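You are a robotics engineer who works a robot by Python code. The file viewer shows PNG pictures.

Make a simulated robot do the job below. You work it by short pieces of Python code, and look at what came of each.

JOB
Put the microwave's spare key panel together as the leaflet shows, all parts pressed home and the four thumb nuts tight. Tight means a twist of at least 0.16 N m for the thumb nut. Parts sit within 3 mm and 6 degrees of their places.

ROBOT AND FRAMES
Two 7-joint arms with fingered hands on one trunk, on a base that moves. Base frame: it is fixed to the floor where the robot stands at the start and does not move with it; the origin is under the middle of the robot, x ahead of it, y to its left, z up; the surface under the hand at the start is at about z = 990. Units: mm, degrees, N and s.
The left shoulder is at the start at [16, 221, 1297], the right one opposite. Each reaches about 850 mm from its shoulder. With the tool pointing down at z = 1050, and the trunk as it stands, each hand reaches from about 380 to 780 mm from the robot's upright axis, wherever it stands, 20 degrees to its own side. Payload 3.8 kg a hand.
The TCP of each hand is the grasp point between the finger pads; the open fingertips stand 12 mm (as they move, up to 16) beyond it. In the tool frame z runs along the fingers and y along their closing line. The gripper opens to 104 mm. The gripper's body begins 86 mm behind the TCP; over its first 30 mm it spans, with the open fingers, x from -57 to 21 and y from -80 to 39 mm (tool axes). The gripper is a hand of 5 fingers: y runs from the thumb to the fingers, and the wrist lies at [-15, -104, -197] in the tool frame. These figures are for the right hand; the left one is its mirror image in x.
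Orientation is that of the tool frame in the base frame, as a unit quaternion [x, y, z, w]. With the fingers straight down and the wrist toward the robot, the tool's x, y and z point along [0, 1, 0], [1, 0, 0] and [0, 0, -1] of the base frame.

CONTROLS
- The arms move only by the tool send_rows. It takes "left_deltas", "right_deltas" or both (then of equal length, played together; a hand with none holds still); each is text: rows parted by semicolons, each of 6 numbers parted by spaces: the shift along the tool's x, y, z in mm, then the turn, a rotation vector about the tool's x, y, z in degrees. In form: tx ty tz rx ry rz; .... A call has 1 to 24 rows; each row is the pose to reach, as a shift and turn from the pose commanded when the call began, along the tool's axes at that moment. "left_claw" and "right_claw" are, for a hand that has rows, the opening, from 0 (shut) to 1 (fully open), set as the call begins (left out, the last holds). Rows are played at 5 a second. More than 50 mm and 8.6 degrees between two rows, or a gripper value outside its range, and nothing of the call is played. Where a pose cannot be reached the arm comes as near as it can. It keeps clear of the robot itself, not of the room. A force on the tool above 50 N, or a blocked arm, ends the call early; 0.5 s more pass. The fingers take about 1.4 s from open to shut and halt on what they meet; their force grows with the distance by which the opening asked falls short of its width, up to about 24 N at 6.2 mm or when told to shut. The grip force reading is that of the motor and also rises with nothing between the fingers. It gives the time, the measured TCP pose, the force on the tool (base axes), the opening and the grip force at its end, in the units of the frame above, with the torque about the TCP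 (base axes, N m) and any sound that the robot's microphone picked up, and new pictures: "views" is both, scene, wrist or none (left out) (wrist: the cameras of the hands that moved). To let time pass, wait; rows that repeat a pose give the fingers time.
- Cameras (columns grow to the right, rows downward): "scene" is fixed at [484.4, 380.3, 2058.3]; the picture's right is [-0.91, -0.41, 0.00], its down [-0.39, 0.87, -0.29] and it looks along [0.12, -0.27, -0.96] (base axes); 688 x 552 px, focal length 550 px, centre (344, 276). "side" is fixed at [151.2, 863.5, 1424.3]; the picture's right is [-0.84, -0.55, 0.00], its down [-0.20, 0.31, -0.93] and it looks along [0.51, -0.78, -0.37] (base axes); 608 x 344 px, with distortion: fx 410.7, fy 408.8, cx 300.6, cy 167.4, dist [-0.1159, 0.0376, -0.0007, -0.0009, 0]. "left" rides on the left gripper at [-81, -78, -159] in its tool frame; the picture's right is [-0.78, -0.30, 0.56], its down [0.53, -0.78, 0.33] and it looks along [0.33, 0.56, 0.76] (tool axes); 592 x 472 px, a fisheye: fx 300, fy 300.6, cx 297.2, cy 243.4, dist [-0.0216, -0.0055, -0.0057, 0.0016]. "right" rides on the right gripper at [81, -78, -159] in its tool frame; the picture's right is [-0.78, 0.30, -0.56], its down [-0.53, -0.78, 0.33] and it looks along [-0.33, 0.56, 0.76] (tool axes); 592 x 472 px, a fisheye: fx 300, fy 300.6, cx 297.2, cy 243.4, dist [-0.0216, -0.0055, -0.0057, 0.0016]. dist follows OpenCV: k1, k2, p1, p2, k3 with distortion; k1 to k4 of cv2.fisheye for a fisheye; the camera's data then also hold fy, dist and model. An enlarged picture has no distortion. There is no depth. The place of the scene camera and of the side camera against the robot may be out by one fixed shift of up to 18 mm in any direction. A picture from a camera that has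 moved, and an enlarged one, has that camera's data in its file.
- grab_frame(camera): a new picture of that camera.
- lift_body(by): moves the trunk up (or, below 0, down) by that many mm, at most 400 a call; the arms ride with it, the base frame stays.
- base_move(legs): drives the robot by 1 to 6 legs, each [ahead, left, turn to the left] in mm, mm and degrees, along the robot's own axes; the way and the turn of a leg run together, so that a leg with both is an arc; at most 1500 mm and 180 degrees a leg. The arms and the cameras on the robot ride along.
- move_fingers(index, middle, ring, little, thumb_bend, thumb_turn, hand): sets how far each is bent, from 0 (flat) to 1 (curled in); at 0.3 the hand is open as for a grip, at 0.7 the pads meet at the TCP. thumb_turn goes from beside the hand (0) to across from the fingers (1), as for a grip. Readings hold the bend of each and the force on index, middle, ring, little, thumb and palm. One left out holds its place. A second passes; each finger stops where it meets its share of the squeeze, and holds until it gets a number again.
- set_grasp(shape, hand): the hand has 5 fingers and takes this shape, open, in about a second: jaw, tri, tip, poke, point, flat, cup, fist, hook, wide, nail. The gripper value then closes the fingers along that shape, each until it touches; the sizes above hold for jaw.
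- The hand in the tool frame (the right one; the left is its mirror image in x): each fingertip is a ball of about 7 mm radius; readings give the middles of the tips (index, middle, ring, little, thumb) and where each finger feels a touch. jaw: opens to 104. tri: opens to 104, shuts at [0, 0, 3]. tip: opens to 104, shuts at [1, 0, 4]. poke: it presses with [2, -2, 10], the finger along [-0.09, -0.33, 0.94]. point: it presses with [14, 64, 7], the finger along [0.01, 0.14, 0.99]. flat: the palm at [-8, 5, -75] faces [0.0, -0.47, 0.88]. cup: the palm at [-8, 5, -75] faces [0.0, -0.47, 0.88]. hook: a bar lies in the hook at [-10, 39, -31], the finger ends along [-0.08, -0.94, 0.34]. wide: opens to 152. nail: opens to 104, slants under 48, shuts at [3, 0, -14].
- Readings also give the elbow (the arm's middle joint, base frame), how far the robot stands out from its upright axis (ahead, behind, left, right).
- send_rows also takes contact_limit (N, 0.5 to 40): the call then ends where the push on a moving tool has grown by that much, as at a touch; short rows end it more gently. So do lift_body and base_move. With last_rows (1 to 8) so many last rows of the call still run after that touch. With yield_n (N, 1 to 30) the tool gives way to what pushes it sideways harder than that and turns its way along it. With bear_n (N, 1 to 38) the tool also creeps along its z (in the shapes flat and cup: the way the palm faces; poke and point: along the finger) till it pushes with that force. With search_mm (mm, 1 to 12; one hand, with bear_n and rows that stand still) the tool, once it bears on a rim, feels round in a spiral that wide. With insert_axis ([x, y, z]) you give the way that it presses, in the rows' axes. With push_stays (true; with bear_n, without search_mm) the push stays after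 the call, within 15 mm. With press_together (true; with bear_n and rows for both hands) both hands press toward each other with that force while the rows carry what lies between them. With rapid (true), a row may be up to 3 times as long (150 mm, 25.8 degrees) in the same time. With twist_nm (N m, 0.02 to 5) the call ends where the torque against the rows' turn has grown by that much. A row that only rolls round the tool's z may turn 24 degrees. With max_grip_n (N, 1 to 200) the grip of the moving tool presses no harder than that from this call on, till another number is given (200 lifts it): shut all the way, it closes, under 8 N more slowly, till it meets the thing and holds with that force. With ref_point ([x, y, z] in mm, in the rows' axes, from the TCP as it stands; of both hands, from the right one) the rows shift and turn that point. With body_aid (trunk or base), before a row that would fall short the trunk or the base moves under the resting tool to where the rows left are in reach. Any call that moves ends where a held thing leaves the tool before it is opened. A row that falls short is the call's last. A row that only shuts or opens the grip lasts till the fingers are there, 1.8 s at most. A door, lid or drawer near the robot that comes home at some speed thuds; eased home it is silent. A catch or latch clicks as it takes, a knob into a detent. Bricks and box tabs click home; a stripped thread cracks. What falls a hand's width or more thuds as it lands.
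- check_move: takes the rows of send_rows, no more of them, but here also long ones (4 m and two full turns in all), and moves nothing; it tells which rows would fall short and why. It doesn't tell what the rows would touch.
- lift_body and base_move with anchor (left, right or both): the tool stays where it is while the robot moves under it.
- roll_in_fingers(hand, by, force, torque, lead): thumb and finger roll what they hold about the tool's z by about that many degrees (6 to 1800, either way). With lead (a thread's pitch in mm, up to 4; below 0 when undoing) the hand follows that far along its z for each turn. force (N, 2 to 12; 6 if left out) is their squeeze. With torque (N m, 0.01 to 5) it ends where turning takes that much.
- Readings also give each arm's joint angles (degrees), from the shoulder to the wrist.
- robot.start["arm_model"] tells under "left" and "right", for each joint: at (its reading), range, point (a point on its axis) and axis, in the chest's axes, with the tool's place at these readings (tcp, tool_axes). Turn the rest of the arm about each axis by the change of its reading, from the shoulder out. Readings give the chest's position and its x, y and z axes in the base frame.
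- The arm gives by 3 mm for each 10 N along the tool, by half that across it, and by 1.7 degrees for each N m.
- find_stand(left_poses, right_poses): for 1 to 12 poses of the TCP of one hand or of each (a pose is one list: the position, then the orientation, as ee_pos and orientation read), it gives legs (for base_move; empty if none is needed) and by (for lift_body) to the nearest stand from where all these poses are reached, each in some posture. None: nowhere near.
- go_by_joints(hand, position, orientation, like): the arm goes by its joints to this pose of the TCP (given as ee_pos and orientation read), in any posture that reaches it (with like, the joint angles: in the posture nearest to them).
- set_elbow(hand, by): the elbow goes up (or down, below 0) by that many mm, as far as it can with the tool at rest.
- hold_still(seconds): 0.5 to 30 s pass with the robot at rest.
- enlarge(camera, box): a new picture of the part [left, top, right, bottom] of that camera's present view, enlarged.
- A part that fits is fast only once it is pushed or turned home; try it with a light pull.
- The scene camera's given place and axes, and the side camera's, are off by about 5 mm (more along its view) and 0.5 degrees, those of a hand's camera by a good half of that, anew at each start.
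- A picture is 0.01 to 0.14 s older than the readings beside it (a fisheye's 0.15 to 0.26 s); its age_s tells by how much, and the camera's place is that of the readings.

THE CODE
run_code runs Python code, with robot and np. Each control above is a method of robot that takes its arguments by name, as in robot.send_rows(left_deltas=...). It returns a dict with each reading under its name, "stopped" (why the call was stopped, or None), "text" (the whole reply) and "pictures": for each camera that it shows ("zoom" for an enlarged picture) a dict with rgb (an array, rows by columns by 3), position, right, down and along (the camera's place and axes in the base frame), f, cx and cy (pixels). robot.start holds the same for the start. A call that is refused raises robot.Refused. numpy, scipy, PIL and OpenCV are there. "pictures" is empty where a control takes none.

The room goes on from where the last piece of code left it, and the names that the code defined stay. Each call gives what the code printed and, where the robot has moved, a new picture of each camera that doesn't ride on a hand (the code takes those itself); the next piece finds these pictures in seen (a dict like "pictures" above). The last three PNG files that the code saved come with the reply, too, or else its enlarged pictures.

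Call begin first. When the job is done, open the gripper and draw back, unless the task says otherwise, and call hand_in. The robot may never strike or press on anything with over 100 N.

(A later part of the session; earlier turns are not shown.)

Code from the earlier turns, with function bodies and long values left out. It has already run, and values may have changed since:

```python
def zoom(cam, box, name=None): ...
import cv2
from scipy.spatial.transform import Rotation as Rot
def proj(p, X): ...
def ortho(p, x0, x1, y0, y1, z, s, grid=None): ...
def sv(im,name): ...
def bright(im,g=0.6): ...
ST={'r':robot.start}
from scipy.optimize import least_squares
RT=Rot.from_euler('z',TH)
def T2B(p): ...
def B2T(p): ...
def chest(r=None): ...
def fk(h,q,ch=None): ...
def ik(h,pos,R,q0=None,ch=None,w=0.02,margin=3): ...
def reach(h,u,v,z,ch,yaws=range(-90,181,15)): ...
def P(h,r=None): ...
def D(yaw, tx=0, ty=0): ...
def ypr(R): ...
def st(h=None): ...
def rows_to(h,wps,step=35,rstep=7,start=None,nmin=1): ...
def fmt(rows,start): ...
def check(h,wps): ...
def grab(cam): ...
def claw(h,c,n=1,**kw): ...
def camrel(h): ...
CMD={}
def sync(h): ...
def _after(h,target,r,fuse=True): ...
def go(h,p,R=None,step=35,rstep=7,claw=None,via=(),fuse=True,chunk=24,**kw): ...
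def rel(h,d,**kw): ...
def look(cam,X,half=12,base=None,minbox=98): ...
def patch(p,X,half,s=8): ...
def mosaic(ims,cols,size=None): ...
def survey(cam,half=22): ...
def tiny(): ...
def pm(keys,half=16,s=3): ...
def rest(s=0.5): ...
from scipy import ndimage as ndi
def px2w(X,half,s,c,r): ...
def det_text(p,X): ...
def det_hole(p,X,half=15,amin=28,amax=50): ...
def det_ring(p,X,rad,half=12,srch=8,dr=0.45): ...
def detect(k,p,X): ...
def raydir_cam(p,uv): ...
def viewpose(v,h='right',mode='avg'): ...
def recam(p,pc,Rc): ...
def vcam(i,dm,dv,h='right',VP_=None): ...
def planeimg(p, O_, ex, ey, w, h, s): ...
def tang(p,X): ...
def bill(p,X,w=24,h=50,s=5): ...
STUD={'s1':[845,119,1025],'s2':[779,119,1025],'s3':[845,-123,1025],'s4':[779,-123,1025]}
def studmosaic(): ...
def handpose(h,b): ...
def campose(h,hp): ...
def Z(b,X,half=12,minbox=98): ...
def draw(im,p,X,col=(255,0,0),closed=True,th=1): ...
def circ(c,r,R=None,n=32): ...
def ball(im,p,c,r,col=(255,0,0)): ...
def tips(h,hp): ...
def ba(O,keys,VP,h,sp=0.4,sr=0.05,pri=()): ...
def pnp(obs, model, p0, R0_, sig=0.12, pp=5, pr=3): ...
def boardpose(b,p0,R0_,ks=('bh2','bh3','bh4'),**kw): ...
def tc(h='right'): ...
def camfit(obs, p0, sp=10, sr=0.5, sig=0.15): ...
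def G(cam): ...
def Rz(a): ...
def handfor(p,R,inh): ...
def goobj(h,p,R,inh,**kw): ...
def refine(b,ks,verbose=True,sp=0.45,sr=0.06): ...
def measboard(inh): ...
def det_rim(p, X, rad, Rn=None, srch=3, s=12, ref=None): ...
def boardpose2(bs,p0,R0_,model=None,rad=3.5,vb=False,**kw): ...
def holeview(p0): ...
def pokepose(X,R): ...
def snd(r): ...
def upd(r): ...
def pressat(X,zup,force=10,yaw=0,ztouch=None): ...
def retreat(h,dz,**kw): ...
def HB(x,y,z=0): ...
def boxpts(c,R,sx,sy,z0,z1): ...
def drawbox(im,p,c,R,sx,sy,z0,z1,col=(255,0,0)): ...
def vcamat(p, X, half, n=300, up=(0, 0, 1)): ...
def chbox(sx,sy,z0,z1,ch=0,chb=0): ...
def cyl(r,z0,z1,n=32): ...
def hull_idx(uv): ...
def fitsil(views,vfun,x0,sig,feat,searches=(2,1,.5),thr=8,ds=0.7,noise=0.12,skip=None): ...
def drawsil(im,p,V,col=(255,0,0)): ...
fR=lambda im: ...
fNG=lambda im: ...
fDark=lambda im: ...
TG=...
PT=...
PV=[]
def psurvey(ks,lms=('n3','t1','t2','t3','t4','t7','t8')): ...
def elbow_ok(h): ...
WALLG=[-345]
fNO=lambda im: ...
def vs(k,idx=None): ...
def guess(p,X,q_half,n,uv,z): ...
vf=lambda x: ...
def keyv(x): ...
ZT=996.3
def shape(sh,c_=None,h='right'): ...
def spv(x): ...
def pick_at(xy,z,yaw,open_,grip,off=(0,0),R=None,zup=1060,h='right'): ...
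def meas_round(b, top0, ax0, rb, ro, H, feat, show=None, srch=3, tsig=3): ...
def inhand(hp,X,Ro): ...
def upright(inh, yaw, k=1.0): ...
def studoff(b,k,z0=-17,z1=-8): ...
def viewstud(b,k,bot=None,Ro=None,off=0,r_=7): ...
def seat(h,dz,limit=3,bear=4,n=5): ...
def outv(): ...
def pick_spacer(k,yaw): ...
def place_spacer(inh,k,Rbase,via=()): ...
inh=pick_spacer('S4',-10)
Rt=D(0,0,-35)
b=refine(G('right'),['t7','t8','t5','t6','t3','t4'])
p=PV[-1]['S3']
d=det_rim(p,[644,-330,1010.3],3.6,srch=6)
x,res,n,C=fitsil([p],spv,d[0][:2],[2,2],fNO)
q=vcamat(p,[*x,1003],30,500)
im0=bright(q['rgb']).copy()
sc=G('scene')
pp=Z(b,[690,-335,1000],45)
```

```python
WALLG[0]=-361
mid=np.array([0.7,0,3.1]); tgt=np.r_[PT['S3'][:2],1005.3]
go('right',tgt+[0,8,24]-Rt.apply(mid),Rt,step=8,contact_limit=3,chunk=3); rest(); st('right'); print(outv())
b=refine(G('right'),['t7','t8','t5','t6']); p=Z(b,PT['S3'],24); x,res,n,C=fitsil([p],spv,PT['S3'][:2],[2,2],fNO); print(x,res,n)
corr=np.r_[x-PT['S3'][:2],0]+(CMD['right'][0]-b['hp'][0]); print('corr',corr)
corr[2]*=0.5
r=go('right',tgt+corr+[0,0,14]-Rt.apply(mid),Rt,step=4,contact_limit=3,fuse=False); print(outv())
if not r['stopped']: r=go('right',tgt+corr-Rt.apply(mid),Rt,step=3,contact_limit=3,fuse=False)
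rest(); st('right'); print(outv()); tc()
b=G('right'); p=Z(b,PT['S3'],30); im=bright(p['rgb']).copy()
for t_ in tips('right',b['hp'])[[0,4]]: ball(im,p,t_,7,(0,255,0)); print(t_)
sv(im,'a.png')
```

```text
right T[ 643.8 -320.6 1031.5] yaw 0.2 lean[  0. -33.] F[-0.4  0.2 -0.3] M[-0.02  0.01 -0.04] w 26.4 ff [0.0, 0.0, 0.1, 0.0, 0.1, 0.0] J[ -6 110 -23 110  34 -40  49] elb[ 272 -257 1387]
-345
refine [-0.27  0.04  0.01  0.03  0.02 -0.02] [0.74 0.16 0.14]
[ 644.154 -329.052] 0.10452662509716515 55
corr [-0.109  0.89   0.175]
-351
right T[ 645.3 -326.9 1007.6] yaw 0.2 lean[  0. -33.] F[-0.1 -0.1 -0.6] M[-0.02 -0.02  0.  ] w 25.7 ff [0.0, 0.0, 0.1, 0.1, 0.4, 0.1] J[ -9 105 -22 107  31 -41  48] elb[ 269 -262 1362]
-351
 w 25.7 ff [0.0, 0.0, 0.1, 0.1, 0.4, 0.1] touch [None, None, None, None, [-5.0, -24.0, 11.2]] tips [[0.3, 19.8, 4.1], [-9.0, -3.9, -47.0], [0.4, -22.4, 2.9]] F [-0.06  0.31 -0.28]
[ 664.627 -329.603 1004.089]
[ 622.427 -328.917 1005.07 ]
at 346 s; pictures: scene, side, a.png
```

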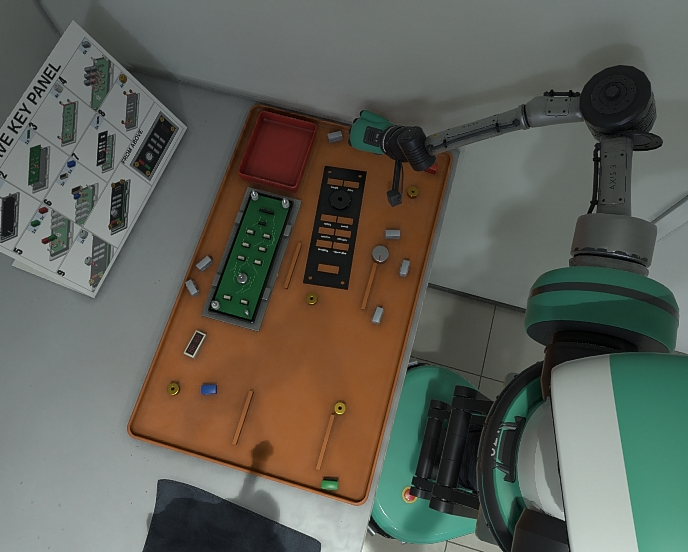

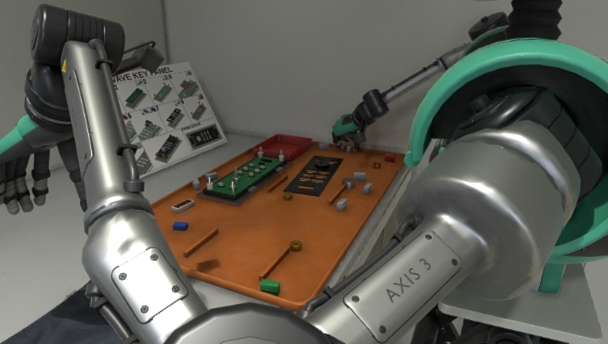

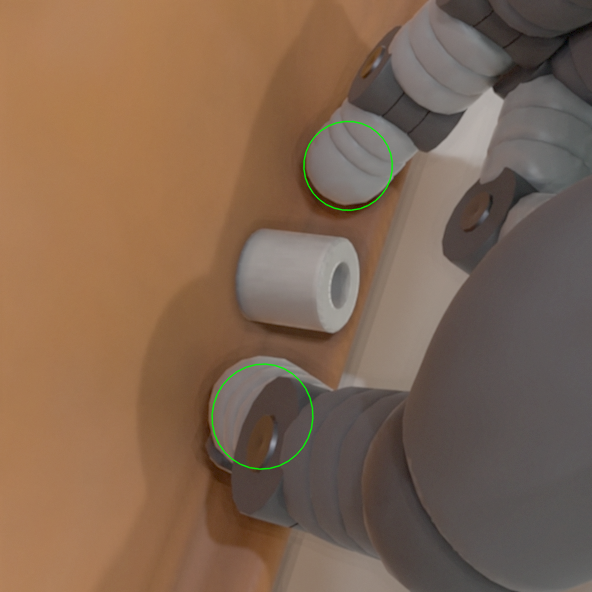

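```python
rel('right',[0.5,0.1,0.8],fuse=False)
r=claw('right',0.17,2); tc()
r=claw('right',0.0,3,max_grip_n=4); rest(); tc()
b0=G('right'); p0_=Z(b0,PT['S3'],20)
r=rel('right',[0,4,12],step=4); r=rel('right',[0,20,25],step=8); rest(); tc()
b=G('right'); hp=b['hp']; 
top0=hp[0]+hp[1].apply(b0['hp'][1].inv().apply(np.r_[x,1010.3]-b0['hp'][0]))
top,Ro,im=meas_round(b,top0,np.array([0,0,1.]),3.55,7.05,13.9,fNO,tsig=6)
q=vcamat(p0_,PT['S3'],16,360); im0=bright(q['rgb']).copy(); drawsil(im0,q,spv(x)); sv(mosaic([im0,im],2),'a.png')
inh=inhand(hp,top+Ro.apply([0,0,-13.9]),Ro); print(inh[0],inh[1].apply([0,0,1]))
```

```text
w 16.3 ff [0.0, 0.1, 0.0, 0.1, 0.4, 0.0] touch [None, None, None, None, [-5.0, -19.2, 12.3]] tips [[0.4, 15.0, 5.0], [-9.0, -3.9, -47.0], [0.0, -17.3, 2.6]] F [ 0.29 -0.01 -0.01]
 w 7.6 ff [3.2, 0.0, 0.1, 0.0, 3.4, 0.0] touch [[0.5, 7.5, 4.9], None, None, None, [-0.8, -6.7, 5.6]] tips [[0.4, 12.1, 4.8], [-8.0, -2.5, -53.2], [0.2, -12.7, 3.1]] F [-0.02  0.47  0.3 ]
 w 6.9 ff [3.1, 0.0, 0.1, 0.1, 3.1, 0.0] touch [[0.5, 7.5, 5.0], None, None, None, [-0.7, -7.1, 4.1]] tips [[0.4, 12.1, 4.8], [-8.0, -2.5, -53.2], [0.2, -12.7, 3.1]] F [ 0.42  0.09 -0.2 ]
 rim [21.98  3.51 60.  ] shift [-0.62 -0.23  0.  ] tilt [1.2 4.5] 18
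[ 5.827 -2.419 10.78 ] [-0.591  0.077 -0.803]
at 352 s; pictures: scene, side, a.png
```

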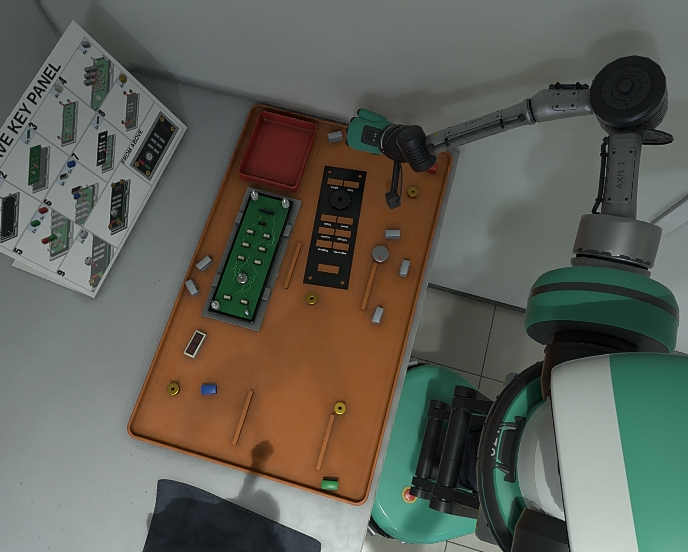

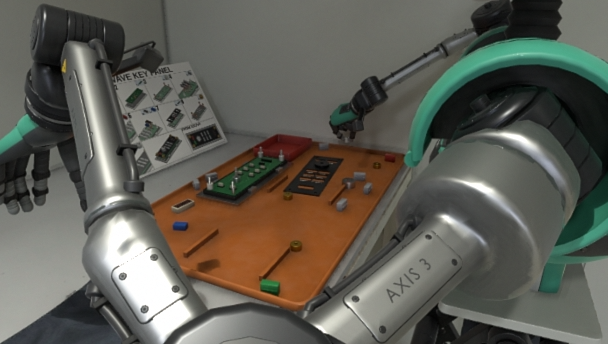

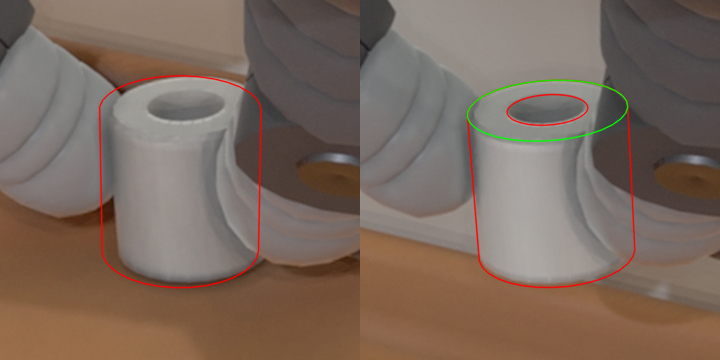

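```python
WALLG[0]=-352
ax=CMD['right'][1].inv().apply([0,0,1]); Rin=Rot.align_vectors([ax],[[0,0,1]])[0]
gp=np.array([0.2,-0.6,4.3]); inh=(gp-ax*8.6,Rin); print(inh[0],ax)
rel('right',[10,40,50],step=15,chunk=4)
Rh=Rz(30)*Rt
go('right',[720,-50,1095],Rz(10)*Rt,step=25,chunk=4); st('right')
go('right',STUD['s2']+[0,0,28]-Rh.apply(inh[0]),Rh,step=25,chunk=4); go('right',STUD['s2']+[0,0,3]-Rh.apply(inh[0]),Rh,step=8); rest(); st('right'); tc()
b=refine(G('right'),['n1','n3','t1','t3']); hp=b['hp']; Ro=hp[1]*inh[1]; bot=hp[0]+hp[1].apply(inh[0])
o,p=studoff(b,'s2',-22,-13); print(o,bot-STUD['s2'])
p=Z(b,STUD['s2'],22); q=vcamat(p,STUD['s2'],20,450); im=bright(q['rgb']).copy(); drawsil(im,q,STUD['s2']+o+cyl(3,-30.5,-1)); drawsil(im,q,bot+Ro.apply(cyl(7.05,0,13.9)),(0,255,0)); draw(im,q,circ(bot+Ro.apply([0,0,13.9]),3.55,Ro),(0,255,0))
sd_=G('side'); p=Z(sd_,STUD['s2'],22); q=vcamat(p,STUD['s2'],20,450); sv(mosaic([im,bright(q['rgb'])],2),'a.png')
```

```text
[ 5.139 -0.596 11.34 ] [-0.574 -0.    -0.819]
right T[ 719.1  -51.  1095. ] yaw 10.0 lean[  5.5 -32.4] F[ 0.  -0.6  0.5] M[ 0.02 -0.01 -0.02] w 6.9 ff [3.1, 0.0, 0.0, 0.0, 3.0, 0.1] J[-45 135  32 118  51 -62  61] elb[ 402 -173 1435]
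SHORT right 16.2 1.8
SHORT right 28.8 1.4
right T[ 767.7  106.6 1085.7] yaw 28.6 lean[ 15.9 -28.7] F[-0.4 -0.2 -0.1] M[-0.   -0.01  0.01] w 6.8 ff [3.1, 0.0, 0.1, 0.0, 3.0, 0.0] J[-66 147  56 107  48 -62  50] elb[ 475 -114 1385]
 w 6.8 ff [3.1, 0.0, 0.1, 0.0, 3.0, 0.0] touch [[0.1, 7.0, 5.0], None, None, None, [-0.7, -6.6, 4.6]] tips [[0.4, 12.1, 4.8], [-8.0, -2.5, -53.2], [0.2, -12.7, 3.1]] F [ 0.38 -0.25 -0.07]
refine [ 0.02  0.21  0.16  0.1  -0.01 -0.11] [0.09 0.09]
[-0.03  -0.052  0.   ] [ -4.188 -14.896  27.746]
at 361 s; pictures: scene, side, a.png
```

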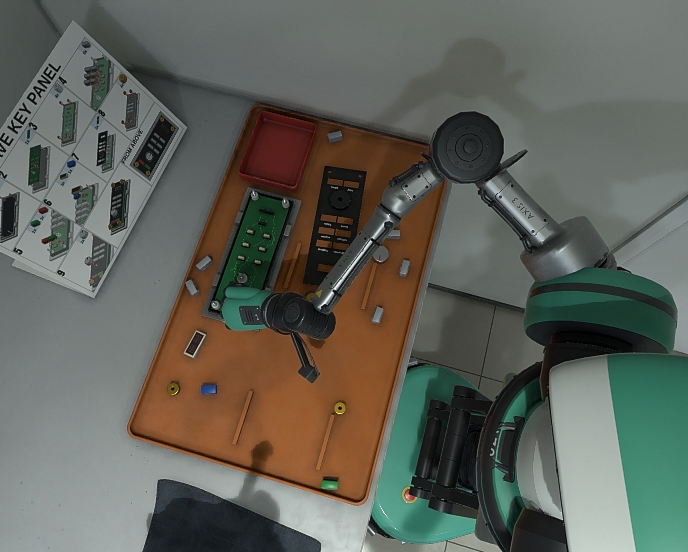

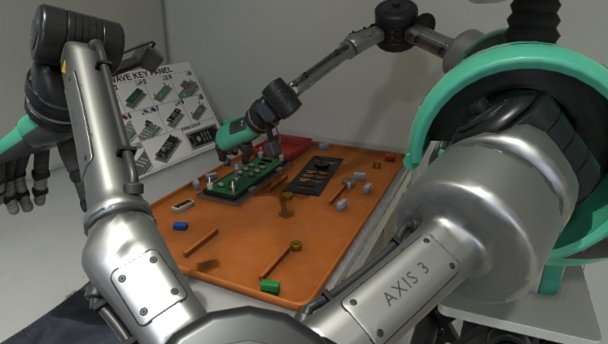

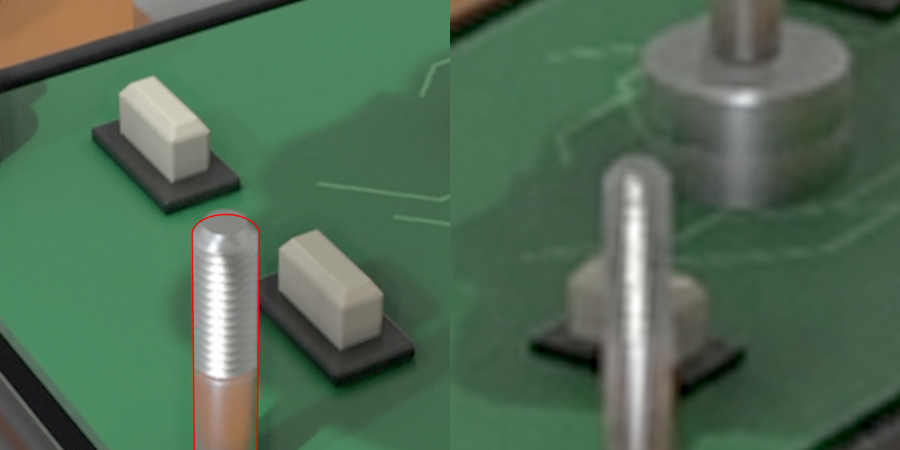

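```python
go('right',[740,40,1110],Rz(20)*Rt,step=20,chunk=4); st('right')
for i in range(3):
    r=upd(robot.set_elbow(hand='right',by=-90)); st('right'); print(outv())
    if B2T(r['right_elbow'])[2]<1215: break
rest(); sync('right'); tc()
```

```text
right T[ 739.3   41.4 1109.6] yaw 20.1 lean[ 11.  -30.9] F[-0.2 -0.3 -0.4] M[-0.01  0.02  0.04] w 6.8 ff [3.1, 0.1, 0.0, 0.0, 3.0, 0.0] J[-58 138  52 115  51 -67  53] elb[ 440 -152 1408]
right T[ 740.8   40.2 1109.9] yaw 20.2 lean[ 11.2 -30.9] F[0.1 0.2 0.5] M[ 0.    0.   -0.02] w 6.8 ff [3.0, 0.1, 0.0, 0.0, 3.0, 0.0] J[-65 135  60 115  49 -71  48] elb[ 441 -168 1378]
-242
right T[ 740.8   40.  1109.4] yaw 20.3 lean[ 11.2 -30.7] F[ 0.5  0.3 -0.1] M[ 0.01  0.01 -0.03] w 6.8 ff [3.0, 0.0, 0.1, 0.0, 3.1, 0.0] J[-65 135  60 115  49 -71  48] elb[ 441 -168 1378]
-243
right T[ 740.7   40.1 1109.4] yaw 20.3 lean[ 11.2 -30.7] F[0.3 0.4 0.4] M[-0.04  0.02 -0.02] w 6.8 ff [2.9, 0.0, 0.0, 0.0, 3.0, 0.0] J[-65 135  60 115  49 -71  48] elb[ 441 -168 1378]
-243
 w 6.8 ff [3.0, 0.1, 0.1, 0.0, 3.1, 0.0] touch [[-0.4, 7.4, 5.1], None, None, None, [-1.1, -7.2, 3.7]] tips [[0.4, 12.1, 4.8], [-8.0, -2.5, -53.2], [0.2, -12.7, 3.1]] F [-0.24  0.12  0.03]
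at 365 s; pictures: scene, side
```

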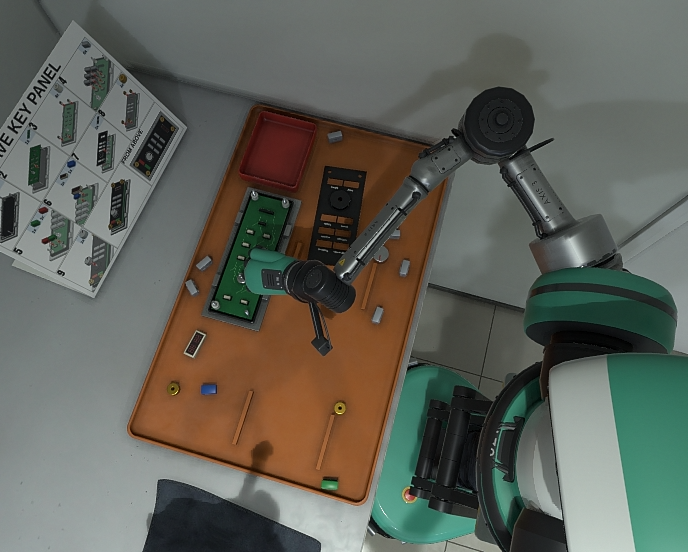

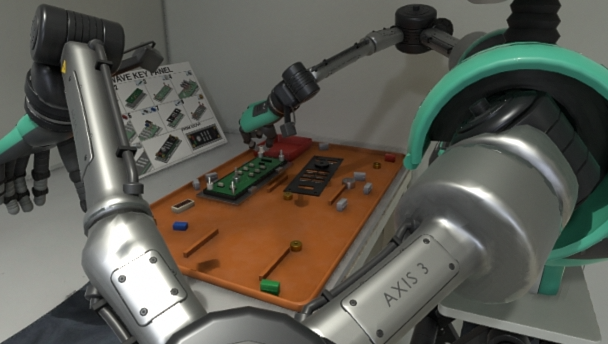

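```python
q0=np.array(ST['r']['right_joint angles'])
for tgt,Rr_ in [([630,-220,1100],Rt),([620,-240,1090],Rt),([640,-240,1100],D(0,0,-25))]:
    q,e,a=ik('right',T2B(tgt),RT*Rr_,q0=[10,88,-10,115,45,-60,55]); print(np.round(q),round(e,1),np.round(B2T(fk('right',q)[2][3:6])).tolist())
go('right',[680,-150,1110],Rt,step=25,chunk=4); st('right')
go('right',[620,-240,1095],Rt,step=25,chunk=3); st('right'); print(outv())
for i in range(3):
    r=upd(robot.set_elbow(hand='right',by=-90)); st('right'); print(outv())
    if B2T(r['right_elbow'])[2]<1240: break
rest(); sync('right'); tc()
```

```text
[  9. 107. -21. 128.  43. -62.  44.] 0.0 [[249.0, -261.0, 1378.0], [349.0, -232.0, 1346.0], [525.0, -119.0, 1270.0]]
[ 12. 112. -28. 128.  42. -56.  47.] 0.0 [[240.0, -255.0, 1398.0], [339.0, -235.0, 1357.0], [515.0, -139.0, 1260.0]]
[ 15. 110. -27. 121.  56. -49.  37.] 0.0 [[236.0, -257.0, 1392.0], [341.0, -247.0, 1362.0], [535.0, -170.0, 1285.0]]
right T[ 680.6 -150.4 1108.6] yaw 0.1 lean[  0.3 -33.1] F[-0.5 -0.   0. ] M[-0.   -0.01  0.03] w 6.8 ff [3.1, 0.1, 0.0, 0.0, 2.9, 0.0] J[-41 110  33 123  45 -73  48] elb[ 326 -247 1370]
right T[ 618.1 -239.5 1093.7] yaw -0.5 lean[ -0.3 -32.6] F[ 0.6 -0.5 -0.3] M[-0.02 -0.03 -0.01] w 6.8 ff [3.1, 0.1, 0.1, 0.0, 2.9, 0.1] J[-33  73  34 128  33 -76  18] elb[ 212 -259 1230]
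-336
right T[ 618.9 -239.  1095.3] yaw -0.5 lean[ -0.3 -32.6] F[-0.3  0.2 -0.5] M[0.02 0.02 0.02] w 6.8 ff [3.0, 0.1, 0.1, 0.0, 3.0, 0.0] J[-13  57  22 128  26 -84   4] elb[ 219 -230 1153]
-306
 w 6.8 ff [3.0, 0.1, 0.0, 0.1, 2.9, 0.0] touch [[-0.1, 7.3, 4.4], None, None, None, [-0.5, -6.0, 4.3]] tips [[0.4, 12.1, 4.8], [-8.0, -2.5, -53.2], [0.2, -12.7, 3.1]] F [-0.07 -0.17 -0.19]
at 371 s; pictures: scene, side
```

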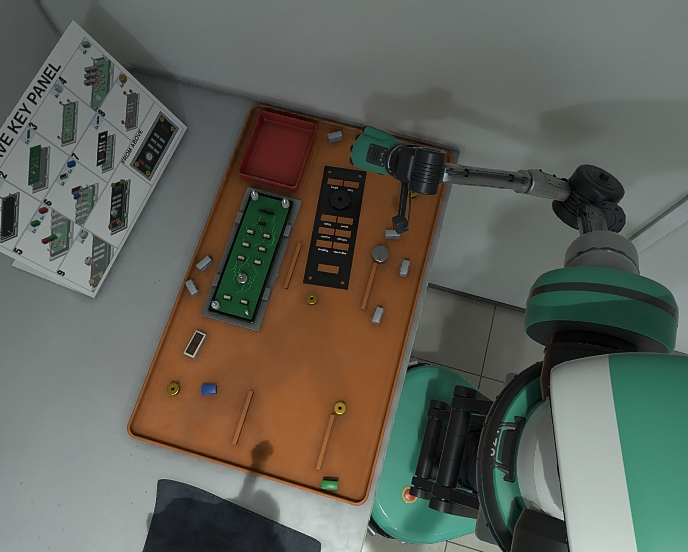

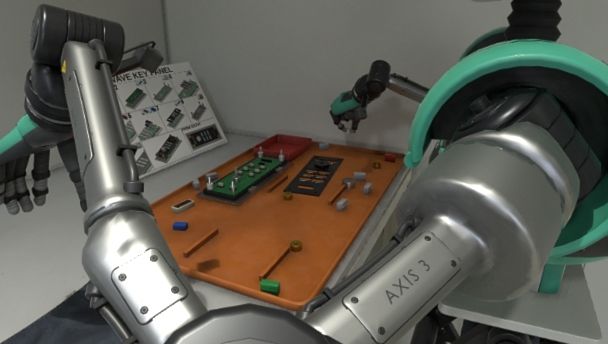

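```python
Rh=Rz(10)*Rt
go('right',[720,-50,1100],Rz(5)*Rt,step=25,chunk=3); st('right')
go('right',STUD['s2']+[0,0,28]-Rh.apply(inh[0]),Rh,step=25,chunk=3); st('right'); go('right',STUD['s2']+[0,0,3]-Rh.apply(inh[0]),Rh,step=8,contact_limit=2); rest(); st('right'); tc()
def spview():
    b=refine(G('right'),['n1','n3','t1','t3']); hp=b['hp']; Ro=hp[1]*inh[1]; bot=hp[0]+hp[1].apply(inh[0])
    o,p=studoff(b,'s2',-22,-13); print(o,bot-STUD['s2'])
    p=Z(b,STUD['s2'],22); q=vcamat(p,STUD['s2'],20,450); im=bright(q['rgb']).copy(); drawsil(im,q,STUD['s2']+o+cyl(3,-30.5,-1)); drawsil(im,q,bot+Ro.apply(cyl(7.05,0,13.9)),(0,255,0)); draw(im,q,circ(bot+Ro.apply([0,0,13.9]),3.55,Ro),(0,255,0))
    sd_=G('side'); p=Z(sd_,STUD['s2'],22); q=vcamat(p,STUD['s2'],20,450); sv(mosaic([im,bright(q['rgb'])],2),'a.png'); return b,bot,o
b,bot,o=spview()
```

```text
right T[ 720.   -48.7 1100.5] yaw 5.2 lean[  3.2 -32.6] F[0.9 0.4 0.4] M[-0.01  0.01  0.01] w 6.8 ff [3.1, 0.1, 0.0, 0.0, 3.0, 0.0] J[  36   40  -30  117    9 -101   11] elb[ 386 -153 1122]
right T[ 773.6  120.6 1084.9] yaw 10.0 lean[  5.5 -32.4] F[ 0.3  0.5 -0.2] M[ 0.02  0.02 -0.01] w 6.8 ff [2.8, 0.1, 0.1, 0.1, 3.0, 0.1] J[  49   14  -46   95   -2 -102   15] elb[ 460  -32 1122]
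right T[ 772.   121.5 1061. ] yaw 10.1 lean[  5.7 -32.2] F[-0.4  0.4  0.3] M[-0.01  0.   -0.03] w 6.8 ff [2.9, 0.1, 0.1, 0.0, 2.8, 0.1] J[ 47  15 -47  95  -4 -99  16] elb[ 452  -32 1117]
 w 6.8 ff [2.9, 0.1, 0.1, 0.0, 2.8, 0.1] touch [[-0.3, 7.3, 5.5], None, None, None, [-0.6, -6.4, 4.4]] tips [[0.4, 12.1, 4.8], [-8.0, -2.5, -53.2], [0.7, -11.7, 2.9]] F [ 0.11 -0.1  -0.2 ]
refine [ 0.1  -0.83 -0.15  0.02 -0.01 -0.05] [0.06 0.17 0.07 0.02]
[-0.113 -0.083  0.   ] [-0.027 -0.865  2.812]
at 380 s; pictures: scene, side, a.png
```

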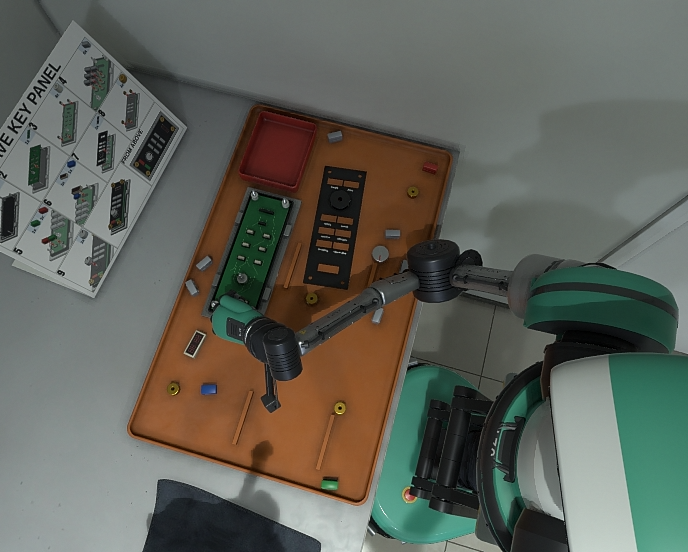

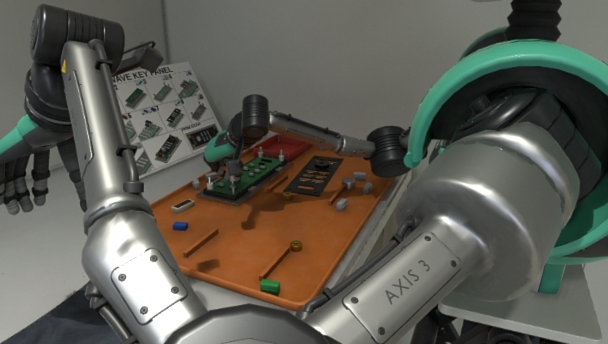

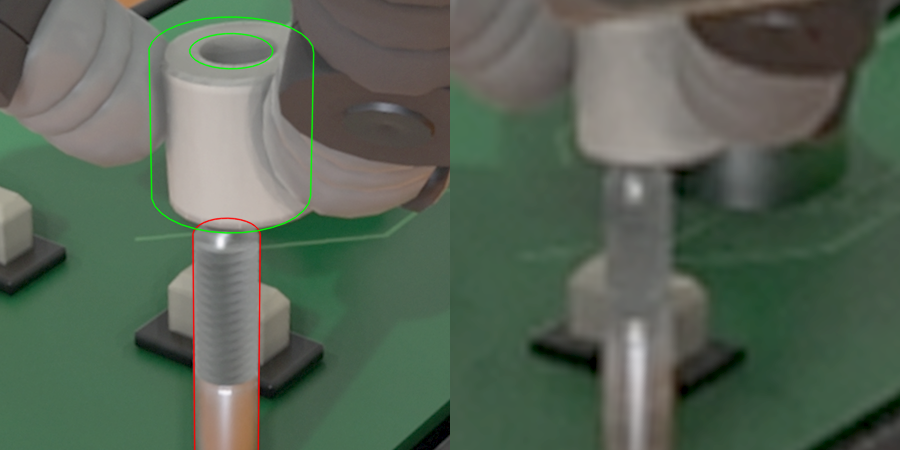

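```python
rel('right',[0.5,1.2,0],fuse=False)
r=rel('right',[0,0,-11],step=1.2,contact_limit=1.5,fuse=False); rest(); tc(); b,bot,o=spview()
```

```text
STOPPED: stopped in row 10 (right hand): the force on the tool changed by as much as was asked; the commanded pose now lies on the row's line, as far along as the tool got
 w 6.8 ff [3.1, 0.1, 0.1, 0.0, 3.7, 0.0] touch [[-0.2, 5.9, 4.8], None, None, None, [-0.5, -6.7, 4.1]] tips [[1.2, 10.9, 4.7], [-8.0, -2.5, -53.2], [1.4, -13.5, 3.2]] F [-0.77  1.04  0.17]
refine [-0.5  -0.24  0.48 -0.04  0.01 -0.03] [0.01 0.06]
[-0.081 -0.058  0.   ] [ 0.021  1.237 -7.839]
at 384 s; pictures: scene, side, a.png
```

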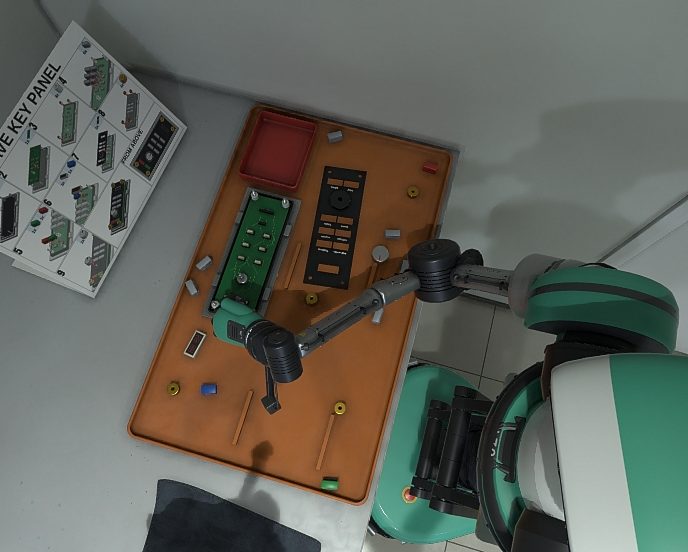

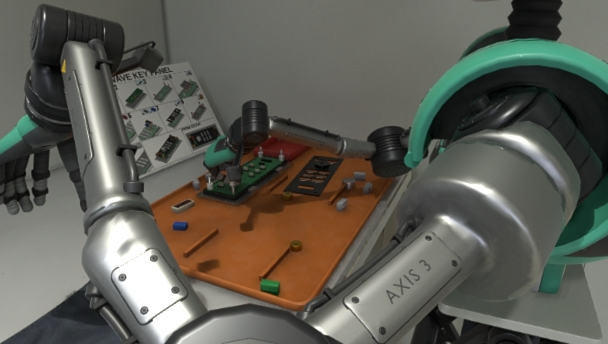

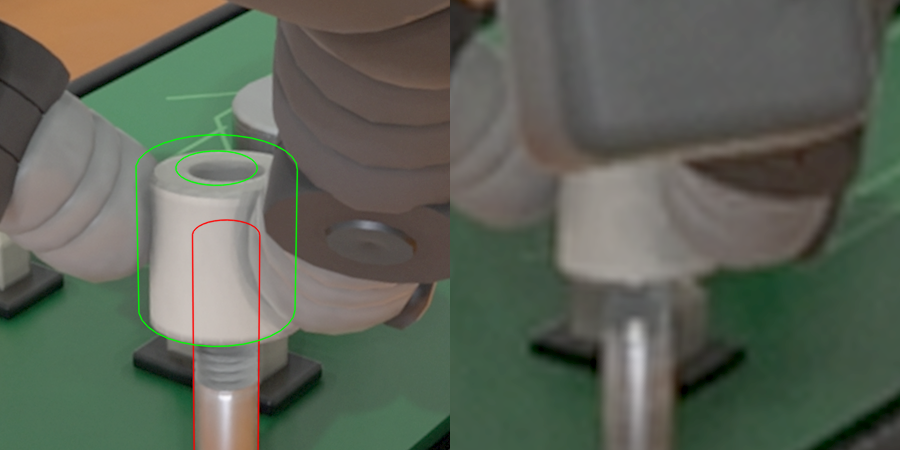

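```python
rel('right',[-0.6,0.4,0],fuse=False)
seat('right',-25,limit=3,bear=3); tc(); st('right')
retreat('right',1.5); claw('right',0.2,2); tc(); rel('right',[0,0,45],step=8,contact_limit=3)
go('right',[740,100,1100],D(0),step=20,chunk=4); rest(); st('right')
b=refine(G('right'),['n1','n3','t1','t3']); k='s2'; p=Z(b,STUD[k]-[0,0,20],22); q=vcamat(p,STUD[k]-[0,0,15],25,300); im3=bright(q['rgb']).copy(); drawsil(im3,q,STUD[k]+cyl(7,-30.5,-16.5))
sd_=G('side'); p=Z(sd_,[806,10,1020],70); sv(bright(p['rgb']),'a.png'); sv(im3,'b.png')
```

```text
STOPPED: stopped in row 13 (right hand): the force on the tool changed by as much as was asked; the commanded pose now lies on the row's line, as far along as the tool got
contact z 1027.0 borne z 1027.5 F [0.8 1.4 3.9]
 w 7.5 ff [6.0, 0.0, 0.0, 0.0, 4.2, 0.0] touch [[0.8, 7.8, 6.0], None, None, None, [-0.5, -7.1, 3.7]] tips [[1.3, 10.9, 5.0], [-8.2, -2.9, -54.9], [1.2, -12.2, 2.8]] F [-0.01  1.17  2.01]
right T[ 772.9  124.7 1027.5] yaw 10.0 lean[  5.7 -32.3] F[0.8 1.4 3.9] M[ 0.    0.   -0.03] w 7.5 ff [6.0, 0.0, 0.0, 0.0, 4.2, 0.0] J[ 45  15 -50  93  -5 -95  19] elb[ 446  -35 1109]
 w 22.9 ff [0.0, 0.1, 0.0, 0.0, 0.1, 0.0] touch None tips [[0.2, 17.5, 4.0], [-8.7, -3.2, -48.5], [0.6, -19.3, 2.4]] F [0.02 0.65 0.79]
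right T[ 739.8   99.1 1101.1] yaw -0.0 lean[-0.2 -0.2] F[-0.5 -0.3 -0.6] M[-0.03  0.01 -0.04] w 22.9 ff [0.0, 0.1, 0.0, 0.0, 0.0, 0.1] J[  37   16  -22  109   15 -102   26] elb[ 420  -49 1088]
refine [-0.29 -0.07 -0.16 -0.04 -0.    0.03] [0.05 0.1  0.04 0.03]
at 396 s; pictures: scene, side, a.png, b.png
```

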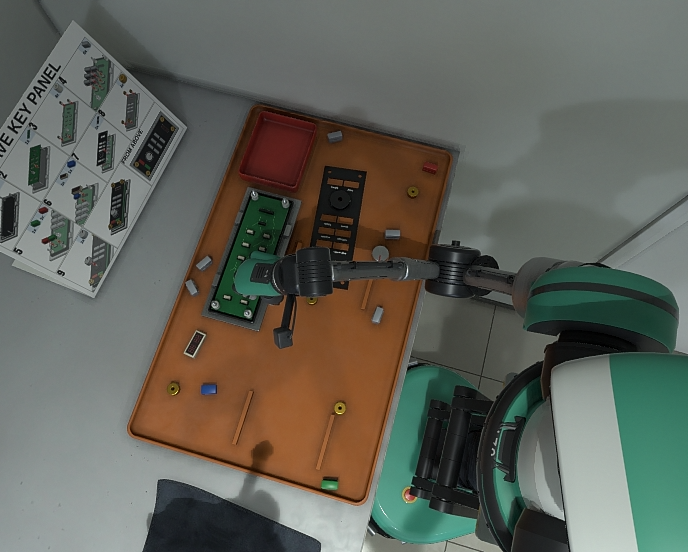

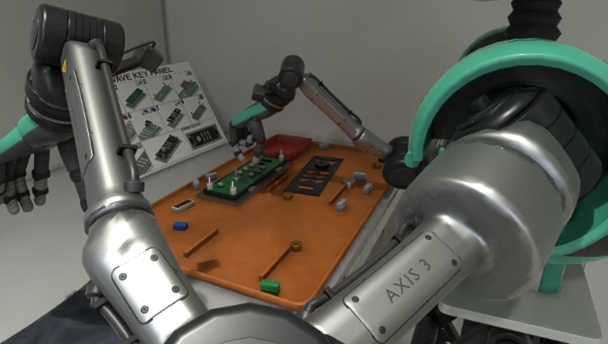

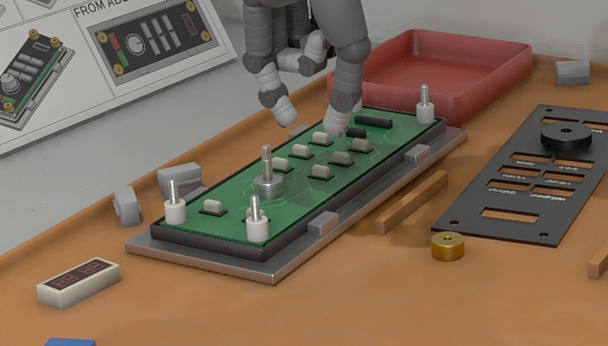

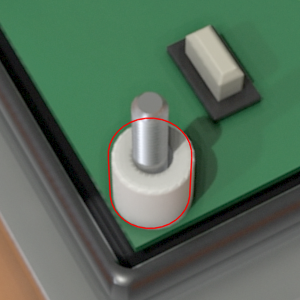

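```python
r=upd(robot.set_elbow(hand='right',by=80)); rest(); sync('right'); st('right')
c,C=chest()
def ikbest(h,X,R,ch=None,seeds=None):
    best=None
    for q0 in seeds or [[55,40,-40,80,70,-80,-30],[55,40,-45,90,20,-100,80],[50,20,-20,80,-20,-100,100]]:
        q,e,a=ik(h,T2B(X),RT*R,q0,ch)
        if best is None or e+3*a<best[1]+3*best[2]-.01: best=(q,e,a)
    return best
for du,dv in [(0,0),(35,0)]:
    ch=(c+T2B([du,dv,0]),C); print('shift',du,dv)
    for k in ['k1','k2','k5','red','rel','disp']:
        s=''
        for y in [90,-90]:
            q,e,a=ikbest('right',HB(*TG[k],23),D(y),ch); el=B2T(fk('right',q,ch)[2][3])
            s+=f' | {y}: e{e:.0f} a{a:.0f} J{np.round(q).astype(int)} el{np.round(el).astype(int)}'
        print(k,s)
sc=G('scene'); p=zoom('scene',[380,350,540,520]); sv(bright(p['rgb']),'a.png')
```

```text
right T[ 739.9   99.4 1101.4] yaw -0.0 lean[-0.1 -0.2] F[ 0.8 -0.2  0.2] M[ 0.01 -0.01  0.01] w 22.9 ff [0.1, 0.0, 0.1, 0.0, 0.1, 0.1] J[ 52  37 -44 109  36 -92  46] elb[ 434 -136 1164]
shift 0 0
k1  | 90: e5 a2 J[  80   19  -37   11   76  -94 -101] el[ 512  -58 1271] | -90: e0 a0 J[  66   18  -48   53   14 -111  103] el[ 499  -46 1201]
k2  | 90: e0 a0 J[ 66  31 -36  42  83 -97 -88] el[ 477 -113 1214] | -90: e0 a0 J[  48   -3   -3   68  -40 -112   77] el[ 465   37 1125]
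k5  | 90: e0 a0 J[ 76  17 -38  21  78 -93 -93] el[ 512  -48 1252] | -90: e0 a0 J[  71   13  -58   49   22 -112  110] el[ 509  -19 1216]
red  | 90: e0 a0 J[ 71  14 -40  34  79 -90 -80] el[ 510  -32 1226] | -90: e0 a0 J[  74   -1  -57   36   20 -111  113] el[ 515   53 1231]
rel  | 90: e1 a0 J[  79   22  -37   12   76  -97 -103] el[ 508  -72 1269] | -90: e0 a0 J[  66   26  -55   61   24 -112  106] el[ 487  -86 1204]
disp  | 90: e5 a2 J[  80   24  -37   11   76  -97 -105] el[ 504  -83 1272] | -90: e0 a0 J[  54   14  -20   61  -13 -112   87] el[ 476  -40 1153]
shift 35 0
k1  | 90: e0 a0 J[ 66  31 -36  42  83 -97 -88] el[ 512 -113 1214] | -90: e0 a0 J[  48   -3   -3   68  -40 -112   77] el[ 500   37 1125]
k2  | 90: e0 a0 J[ 57  39 -34  60  87 -97 -80] el[ 478 -148 1189] | -90: e0 a0 J[  41   -9    3   80  -51 -112   70] el[ 474   65 1099]
k5  | 90: e0 a0 J[ 63  29 -37  50  83 -94 -79] el[ 511 -104 1199] | -90: e0 a0 J[  49  -12   -1   65  -48 -112   80] el[ 498   81 1132]
red  | 90: e0 a0 J[ 62  23 -40  56  82 -90 -70] el[ 519  -76 1189] | -90: e0 a0 J[  82   11  -87   56   55 -112  130] el[ 556   -7 1260]
rel  | 90: e0 a0 J[ 63  36 -35  47  85 -99 -87] el[ 496 -135 1206] | -90: e0 a0 J[  44   -2    0   75  -42 -112   73] el[ 487   32 1109]
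disp  | 90: e0 a0 J[  65   36  -35   41   84 -100  -92] el[ 500 -135 1217] | -90: e0 a0 J[  69   39  -66   75   37 -112  113] el[ 497 -140 1220]
at 398 s; pictures: scene, side, a.png
```

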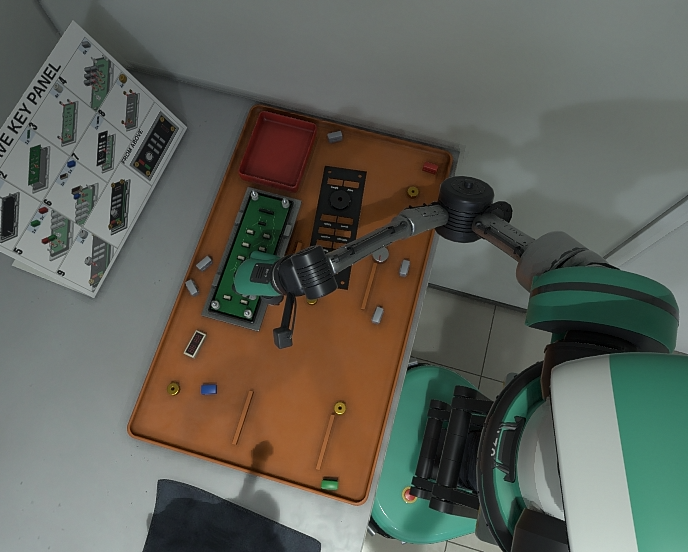

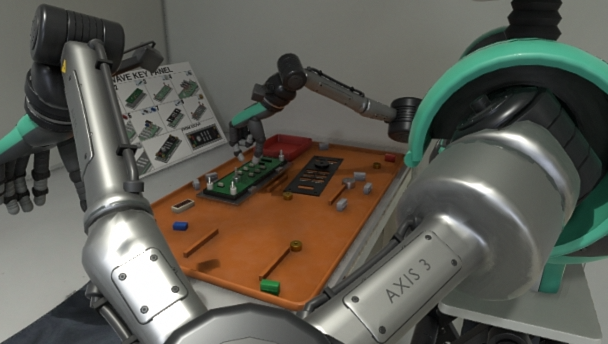

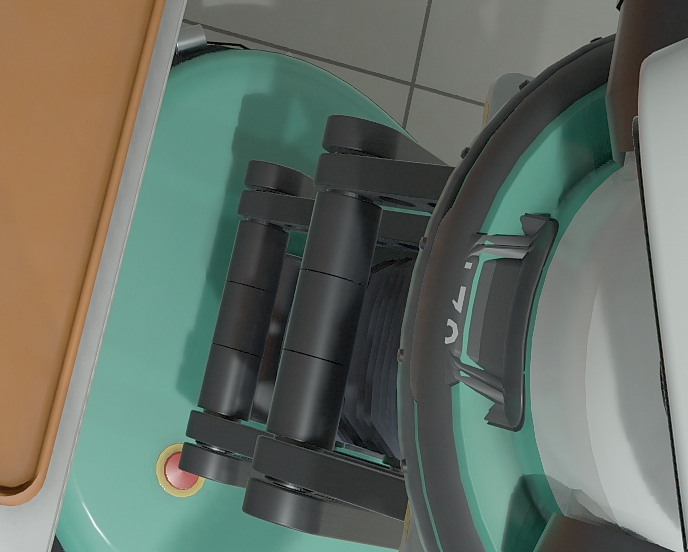

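```python
def fitsil(views,vfun,x0,sig,feat,searches=(2,1,.5),thr=8,ds=0.7,noise=0.12,skip=None,xs=None):
    x0=np.array(x0,float); x=x0.copy() if xs is None else np.array(xs,float); sig=np.array(sig,float); Fs=[cv2.GaussianBlur(feat(np.asarray(p['rgb']).astype(np.float32)),(0,0),0.8) for p in views]
    def parts(x):
        V=vfun(x); return V if isinstance(V,list) else [V]
    for srch in searches:
        Ps=parts(x); V=np.concatenate(Ps); off=np.cumsum([0]+[len(a) for a in Ps]); C=[]
        for p,F in zip(views,Fs):
            uv=proj(p,V); k=p['f']/np.linalg.norm(V.mean(0)-p['position']); c=[]
            hulls=[hull_idx(uv[off[i]:off[i+1]])+off[i] for i in range(len(Ps))]
            for ih,idx in enumerate(hulls):
                ctr=uv[idx].mean(0)
                for a,b_ in zip(idx,np.roll(idx,-1)):
                    L=np.linalg.norm(uv[b_]-uv[a])
                    if L/k<ds*.3: continue
                    e=(uv[b_]-uv[a])/L; n=np.array([e[1],-e[0]]); n*=np.sign(n@(uv[a]-ctr)); m=max(1,int(L/k/ds))
                    for t in (np.arange(m)+.5)/m:
                        q=proj(p,V[a]*(1-t)+V[b_]*t)[0]
                        if any(cv2.pointPolygonTest(uv[h2].astype(np.float32),(float(q[0]),float(q[1])),True)>-.1*k for j,h2 in enumerate(hulls) if j!=ih): continue
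                        if skip is not None and skip(p,q): continue
                        ss=np.arange(-srch-.3,srch+.3,.04); pts=(q+np.outer(ss*k,n)).astype(np.float32)
                        if pts.min()<1 or pts[:,0].max()>F.shape[1]-2 or pts[:,1].max()>F.shape[0]-2: continue
                        pr=cv2.remap(F,pts[None,:,0],pts[None,:,1],cv2.INTER_LINEAR)[0]; g=pr[:-10]-pr[10:]; s2=ss[5:-5]
                        g=ndi.gaussian_filter1d(g,2); j=np.argmax(g*np.exp(-.5*(s2/(1.5*srch))**2))
                        if g[j]>thr and 0<j<len(g)-1: c.append((a,b_,t,q+n*s2[j]*k,n/k))
            if c: C.append((p,)+tuple(np.array(z) for z in zip(*c)))
        if not C: return x,9,0,C
        def f(x):
            V=np.concatenate(parts(x)); return np.r_[np.concatenate([((proj(p,V[a]*(1-t[:,None])+V[b_]*t[:,None])-q)*n).sum(1) for p,a,b_,t,q,n in C])/max(noise,srch*.15),(x-x0)/sig]
        def loss(z):
            n=len(z)-len(x); rho=np.empty((3,len(z))); rho[0]=np.log1p(z);rho[1]=1/(1+z);rho[2]=-1/(1+z)**2; rho[0,n:]=z[n:];rho[1,n:]=1;rho[2,n:]=0; return rho
        s=least_squares(f,x,loss=loss); x=s.x; res=s.fun[:-len(x)]*max(noise,srch*.15)
    return x,float(np.median(np.abs(res))),int((np.abs(res)<.25).sum()),C
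def rbox(sx,sy,z0,z1,r,rb=0):
    V=[]
    for a in(-1,1):
        for b_ in(-1,1):
            for t in np.radians([0,45,90]):
                for z,ins in [(z0,rb),(z0+rb,0),(z1-r,0),(z1-.29*r,.29*r),(z1,r)]:
                    rr=r-min(ins,r*.999); V.append([a*(sx/2-r+rr*np.cos(t)),b_*(sy/2-r+rr*np.sin(t)),z])
    return np.array(V)
def keyparts(d): return [rbox(d[0],d[1],0,d[2],d[7],.3),chbox(d[3],d[4],d[5],d[6])]
def posed(parts,p,R): return [np.asarray(p)+R.apply(V) for V in parts]
def drawparts(im,p,parts,col=(255,0,0)):
    for V in parts: drawsil(im,p,V,col)
KD=[30,12,20,26,15.5,10.5,11.7,1.0]
ims=[]; out=[]
for k,x0,idx in [('K5',[545.4,-124,ZT,14.2],None),('K3',[532.2,49.9,ZT,86.2],None),('K4',[503,-59.1,ZT,89],[0,1])]:
    views=vs(k,idx)
    x,res,n,C=fitsil(views,lambda x:posed(keyparts(x[4:]),x[:3],Rz(x[3])),x0+KD,[2,2,.3,5,.5,.5,.7,1,1,1,1,.5],fNO,searches=(1.2,.7,.4)); print(k,np.round(x,2),round(res,2),n); out.append(x)
    for p in views[:3]:
        q=vcamat(p,[x[0],x[1],1006],21,280); im=bright(q['rgb']).copy(); drawparts(im,q,posed(keyparts(x[4:]),x[:3],Rz(x[3]))); ims.append(im)
sv(mosaic(ims,4),'a.png')
```

```text
K5 [ 545.29 -124.04  996.13   14.08   30.04   13.14   19.46   26.04   16.91    7.73   10.9     1.38] 0.07 815
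K3 [531.38  50.01 996.09  85.6   29.69  12.37  19.88  26.4   16.64   9.43  10.54   1.08] 0.05 335
K4 [503.99 -59.16 998.39  89.03  30.1   12.77  18.66  25.84  16.69  10.27   9.99   1.36] 0.04 450
at 398 s; pictures: a.png
```

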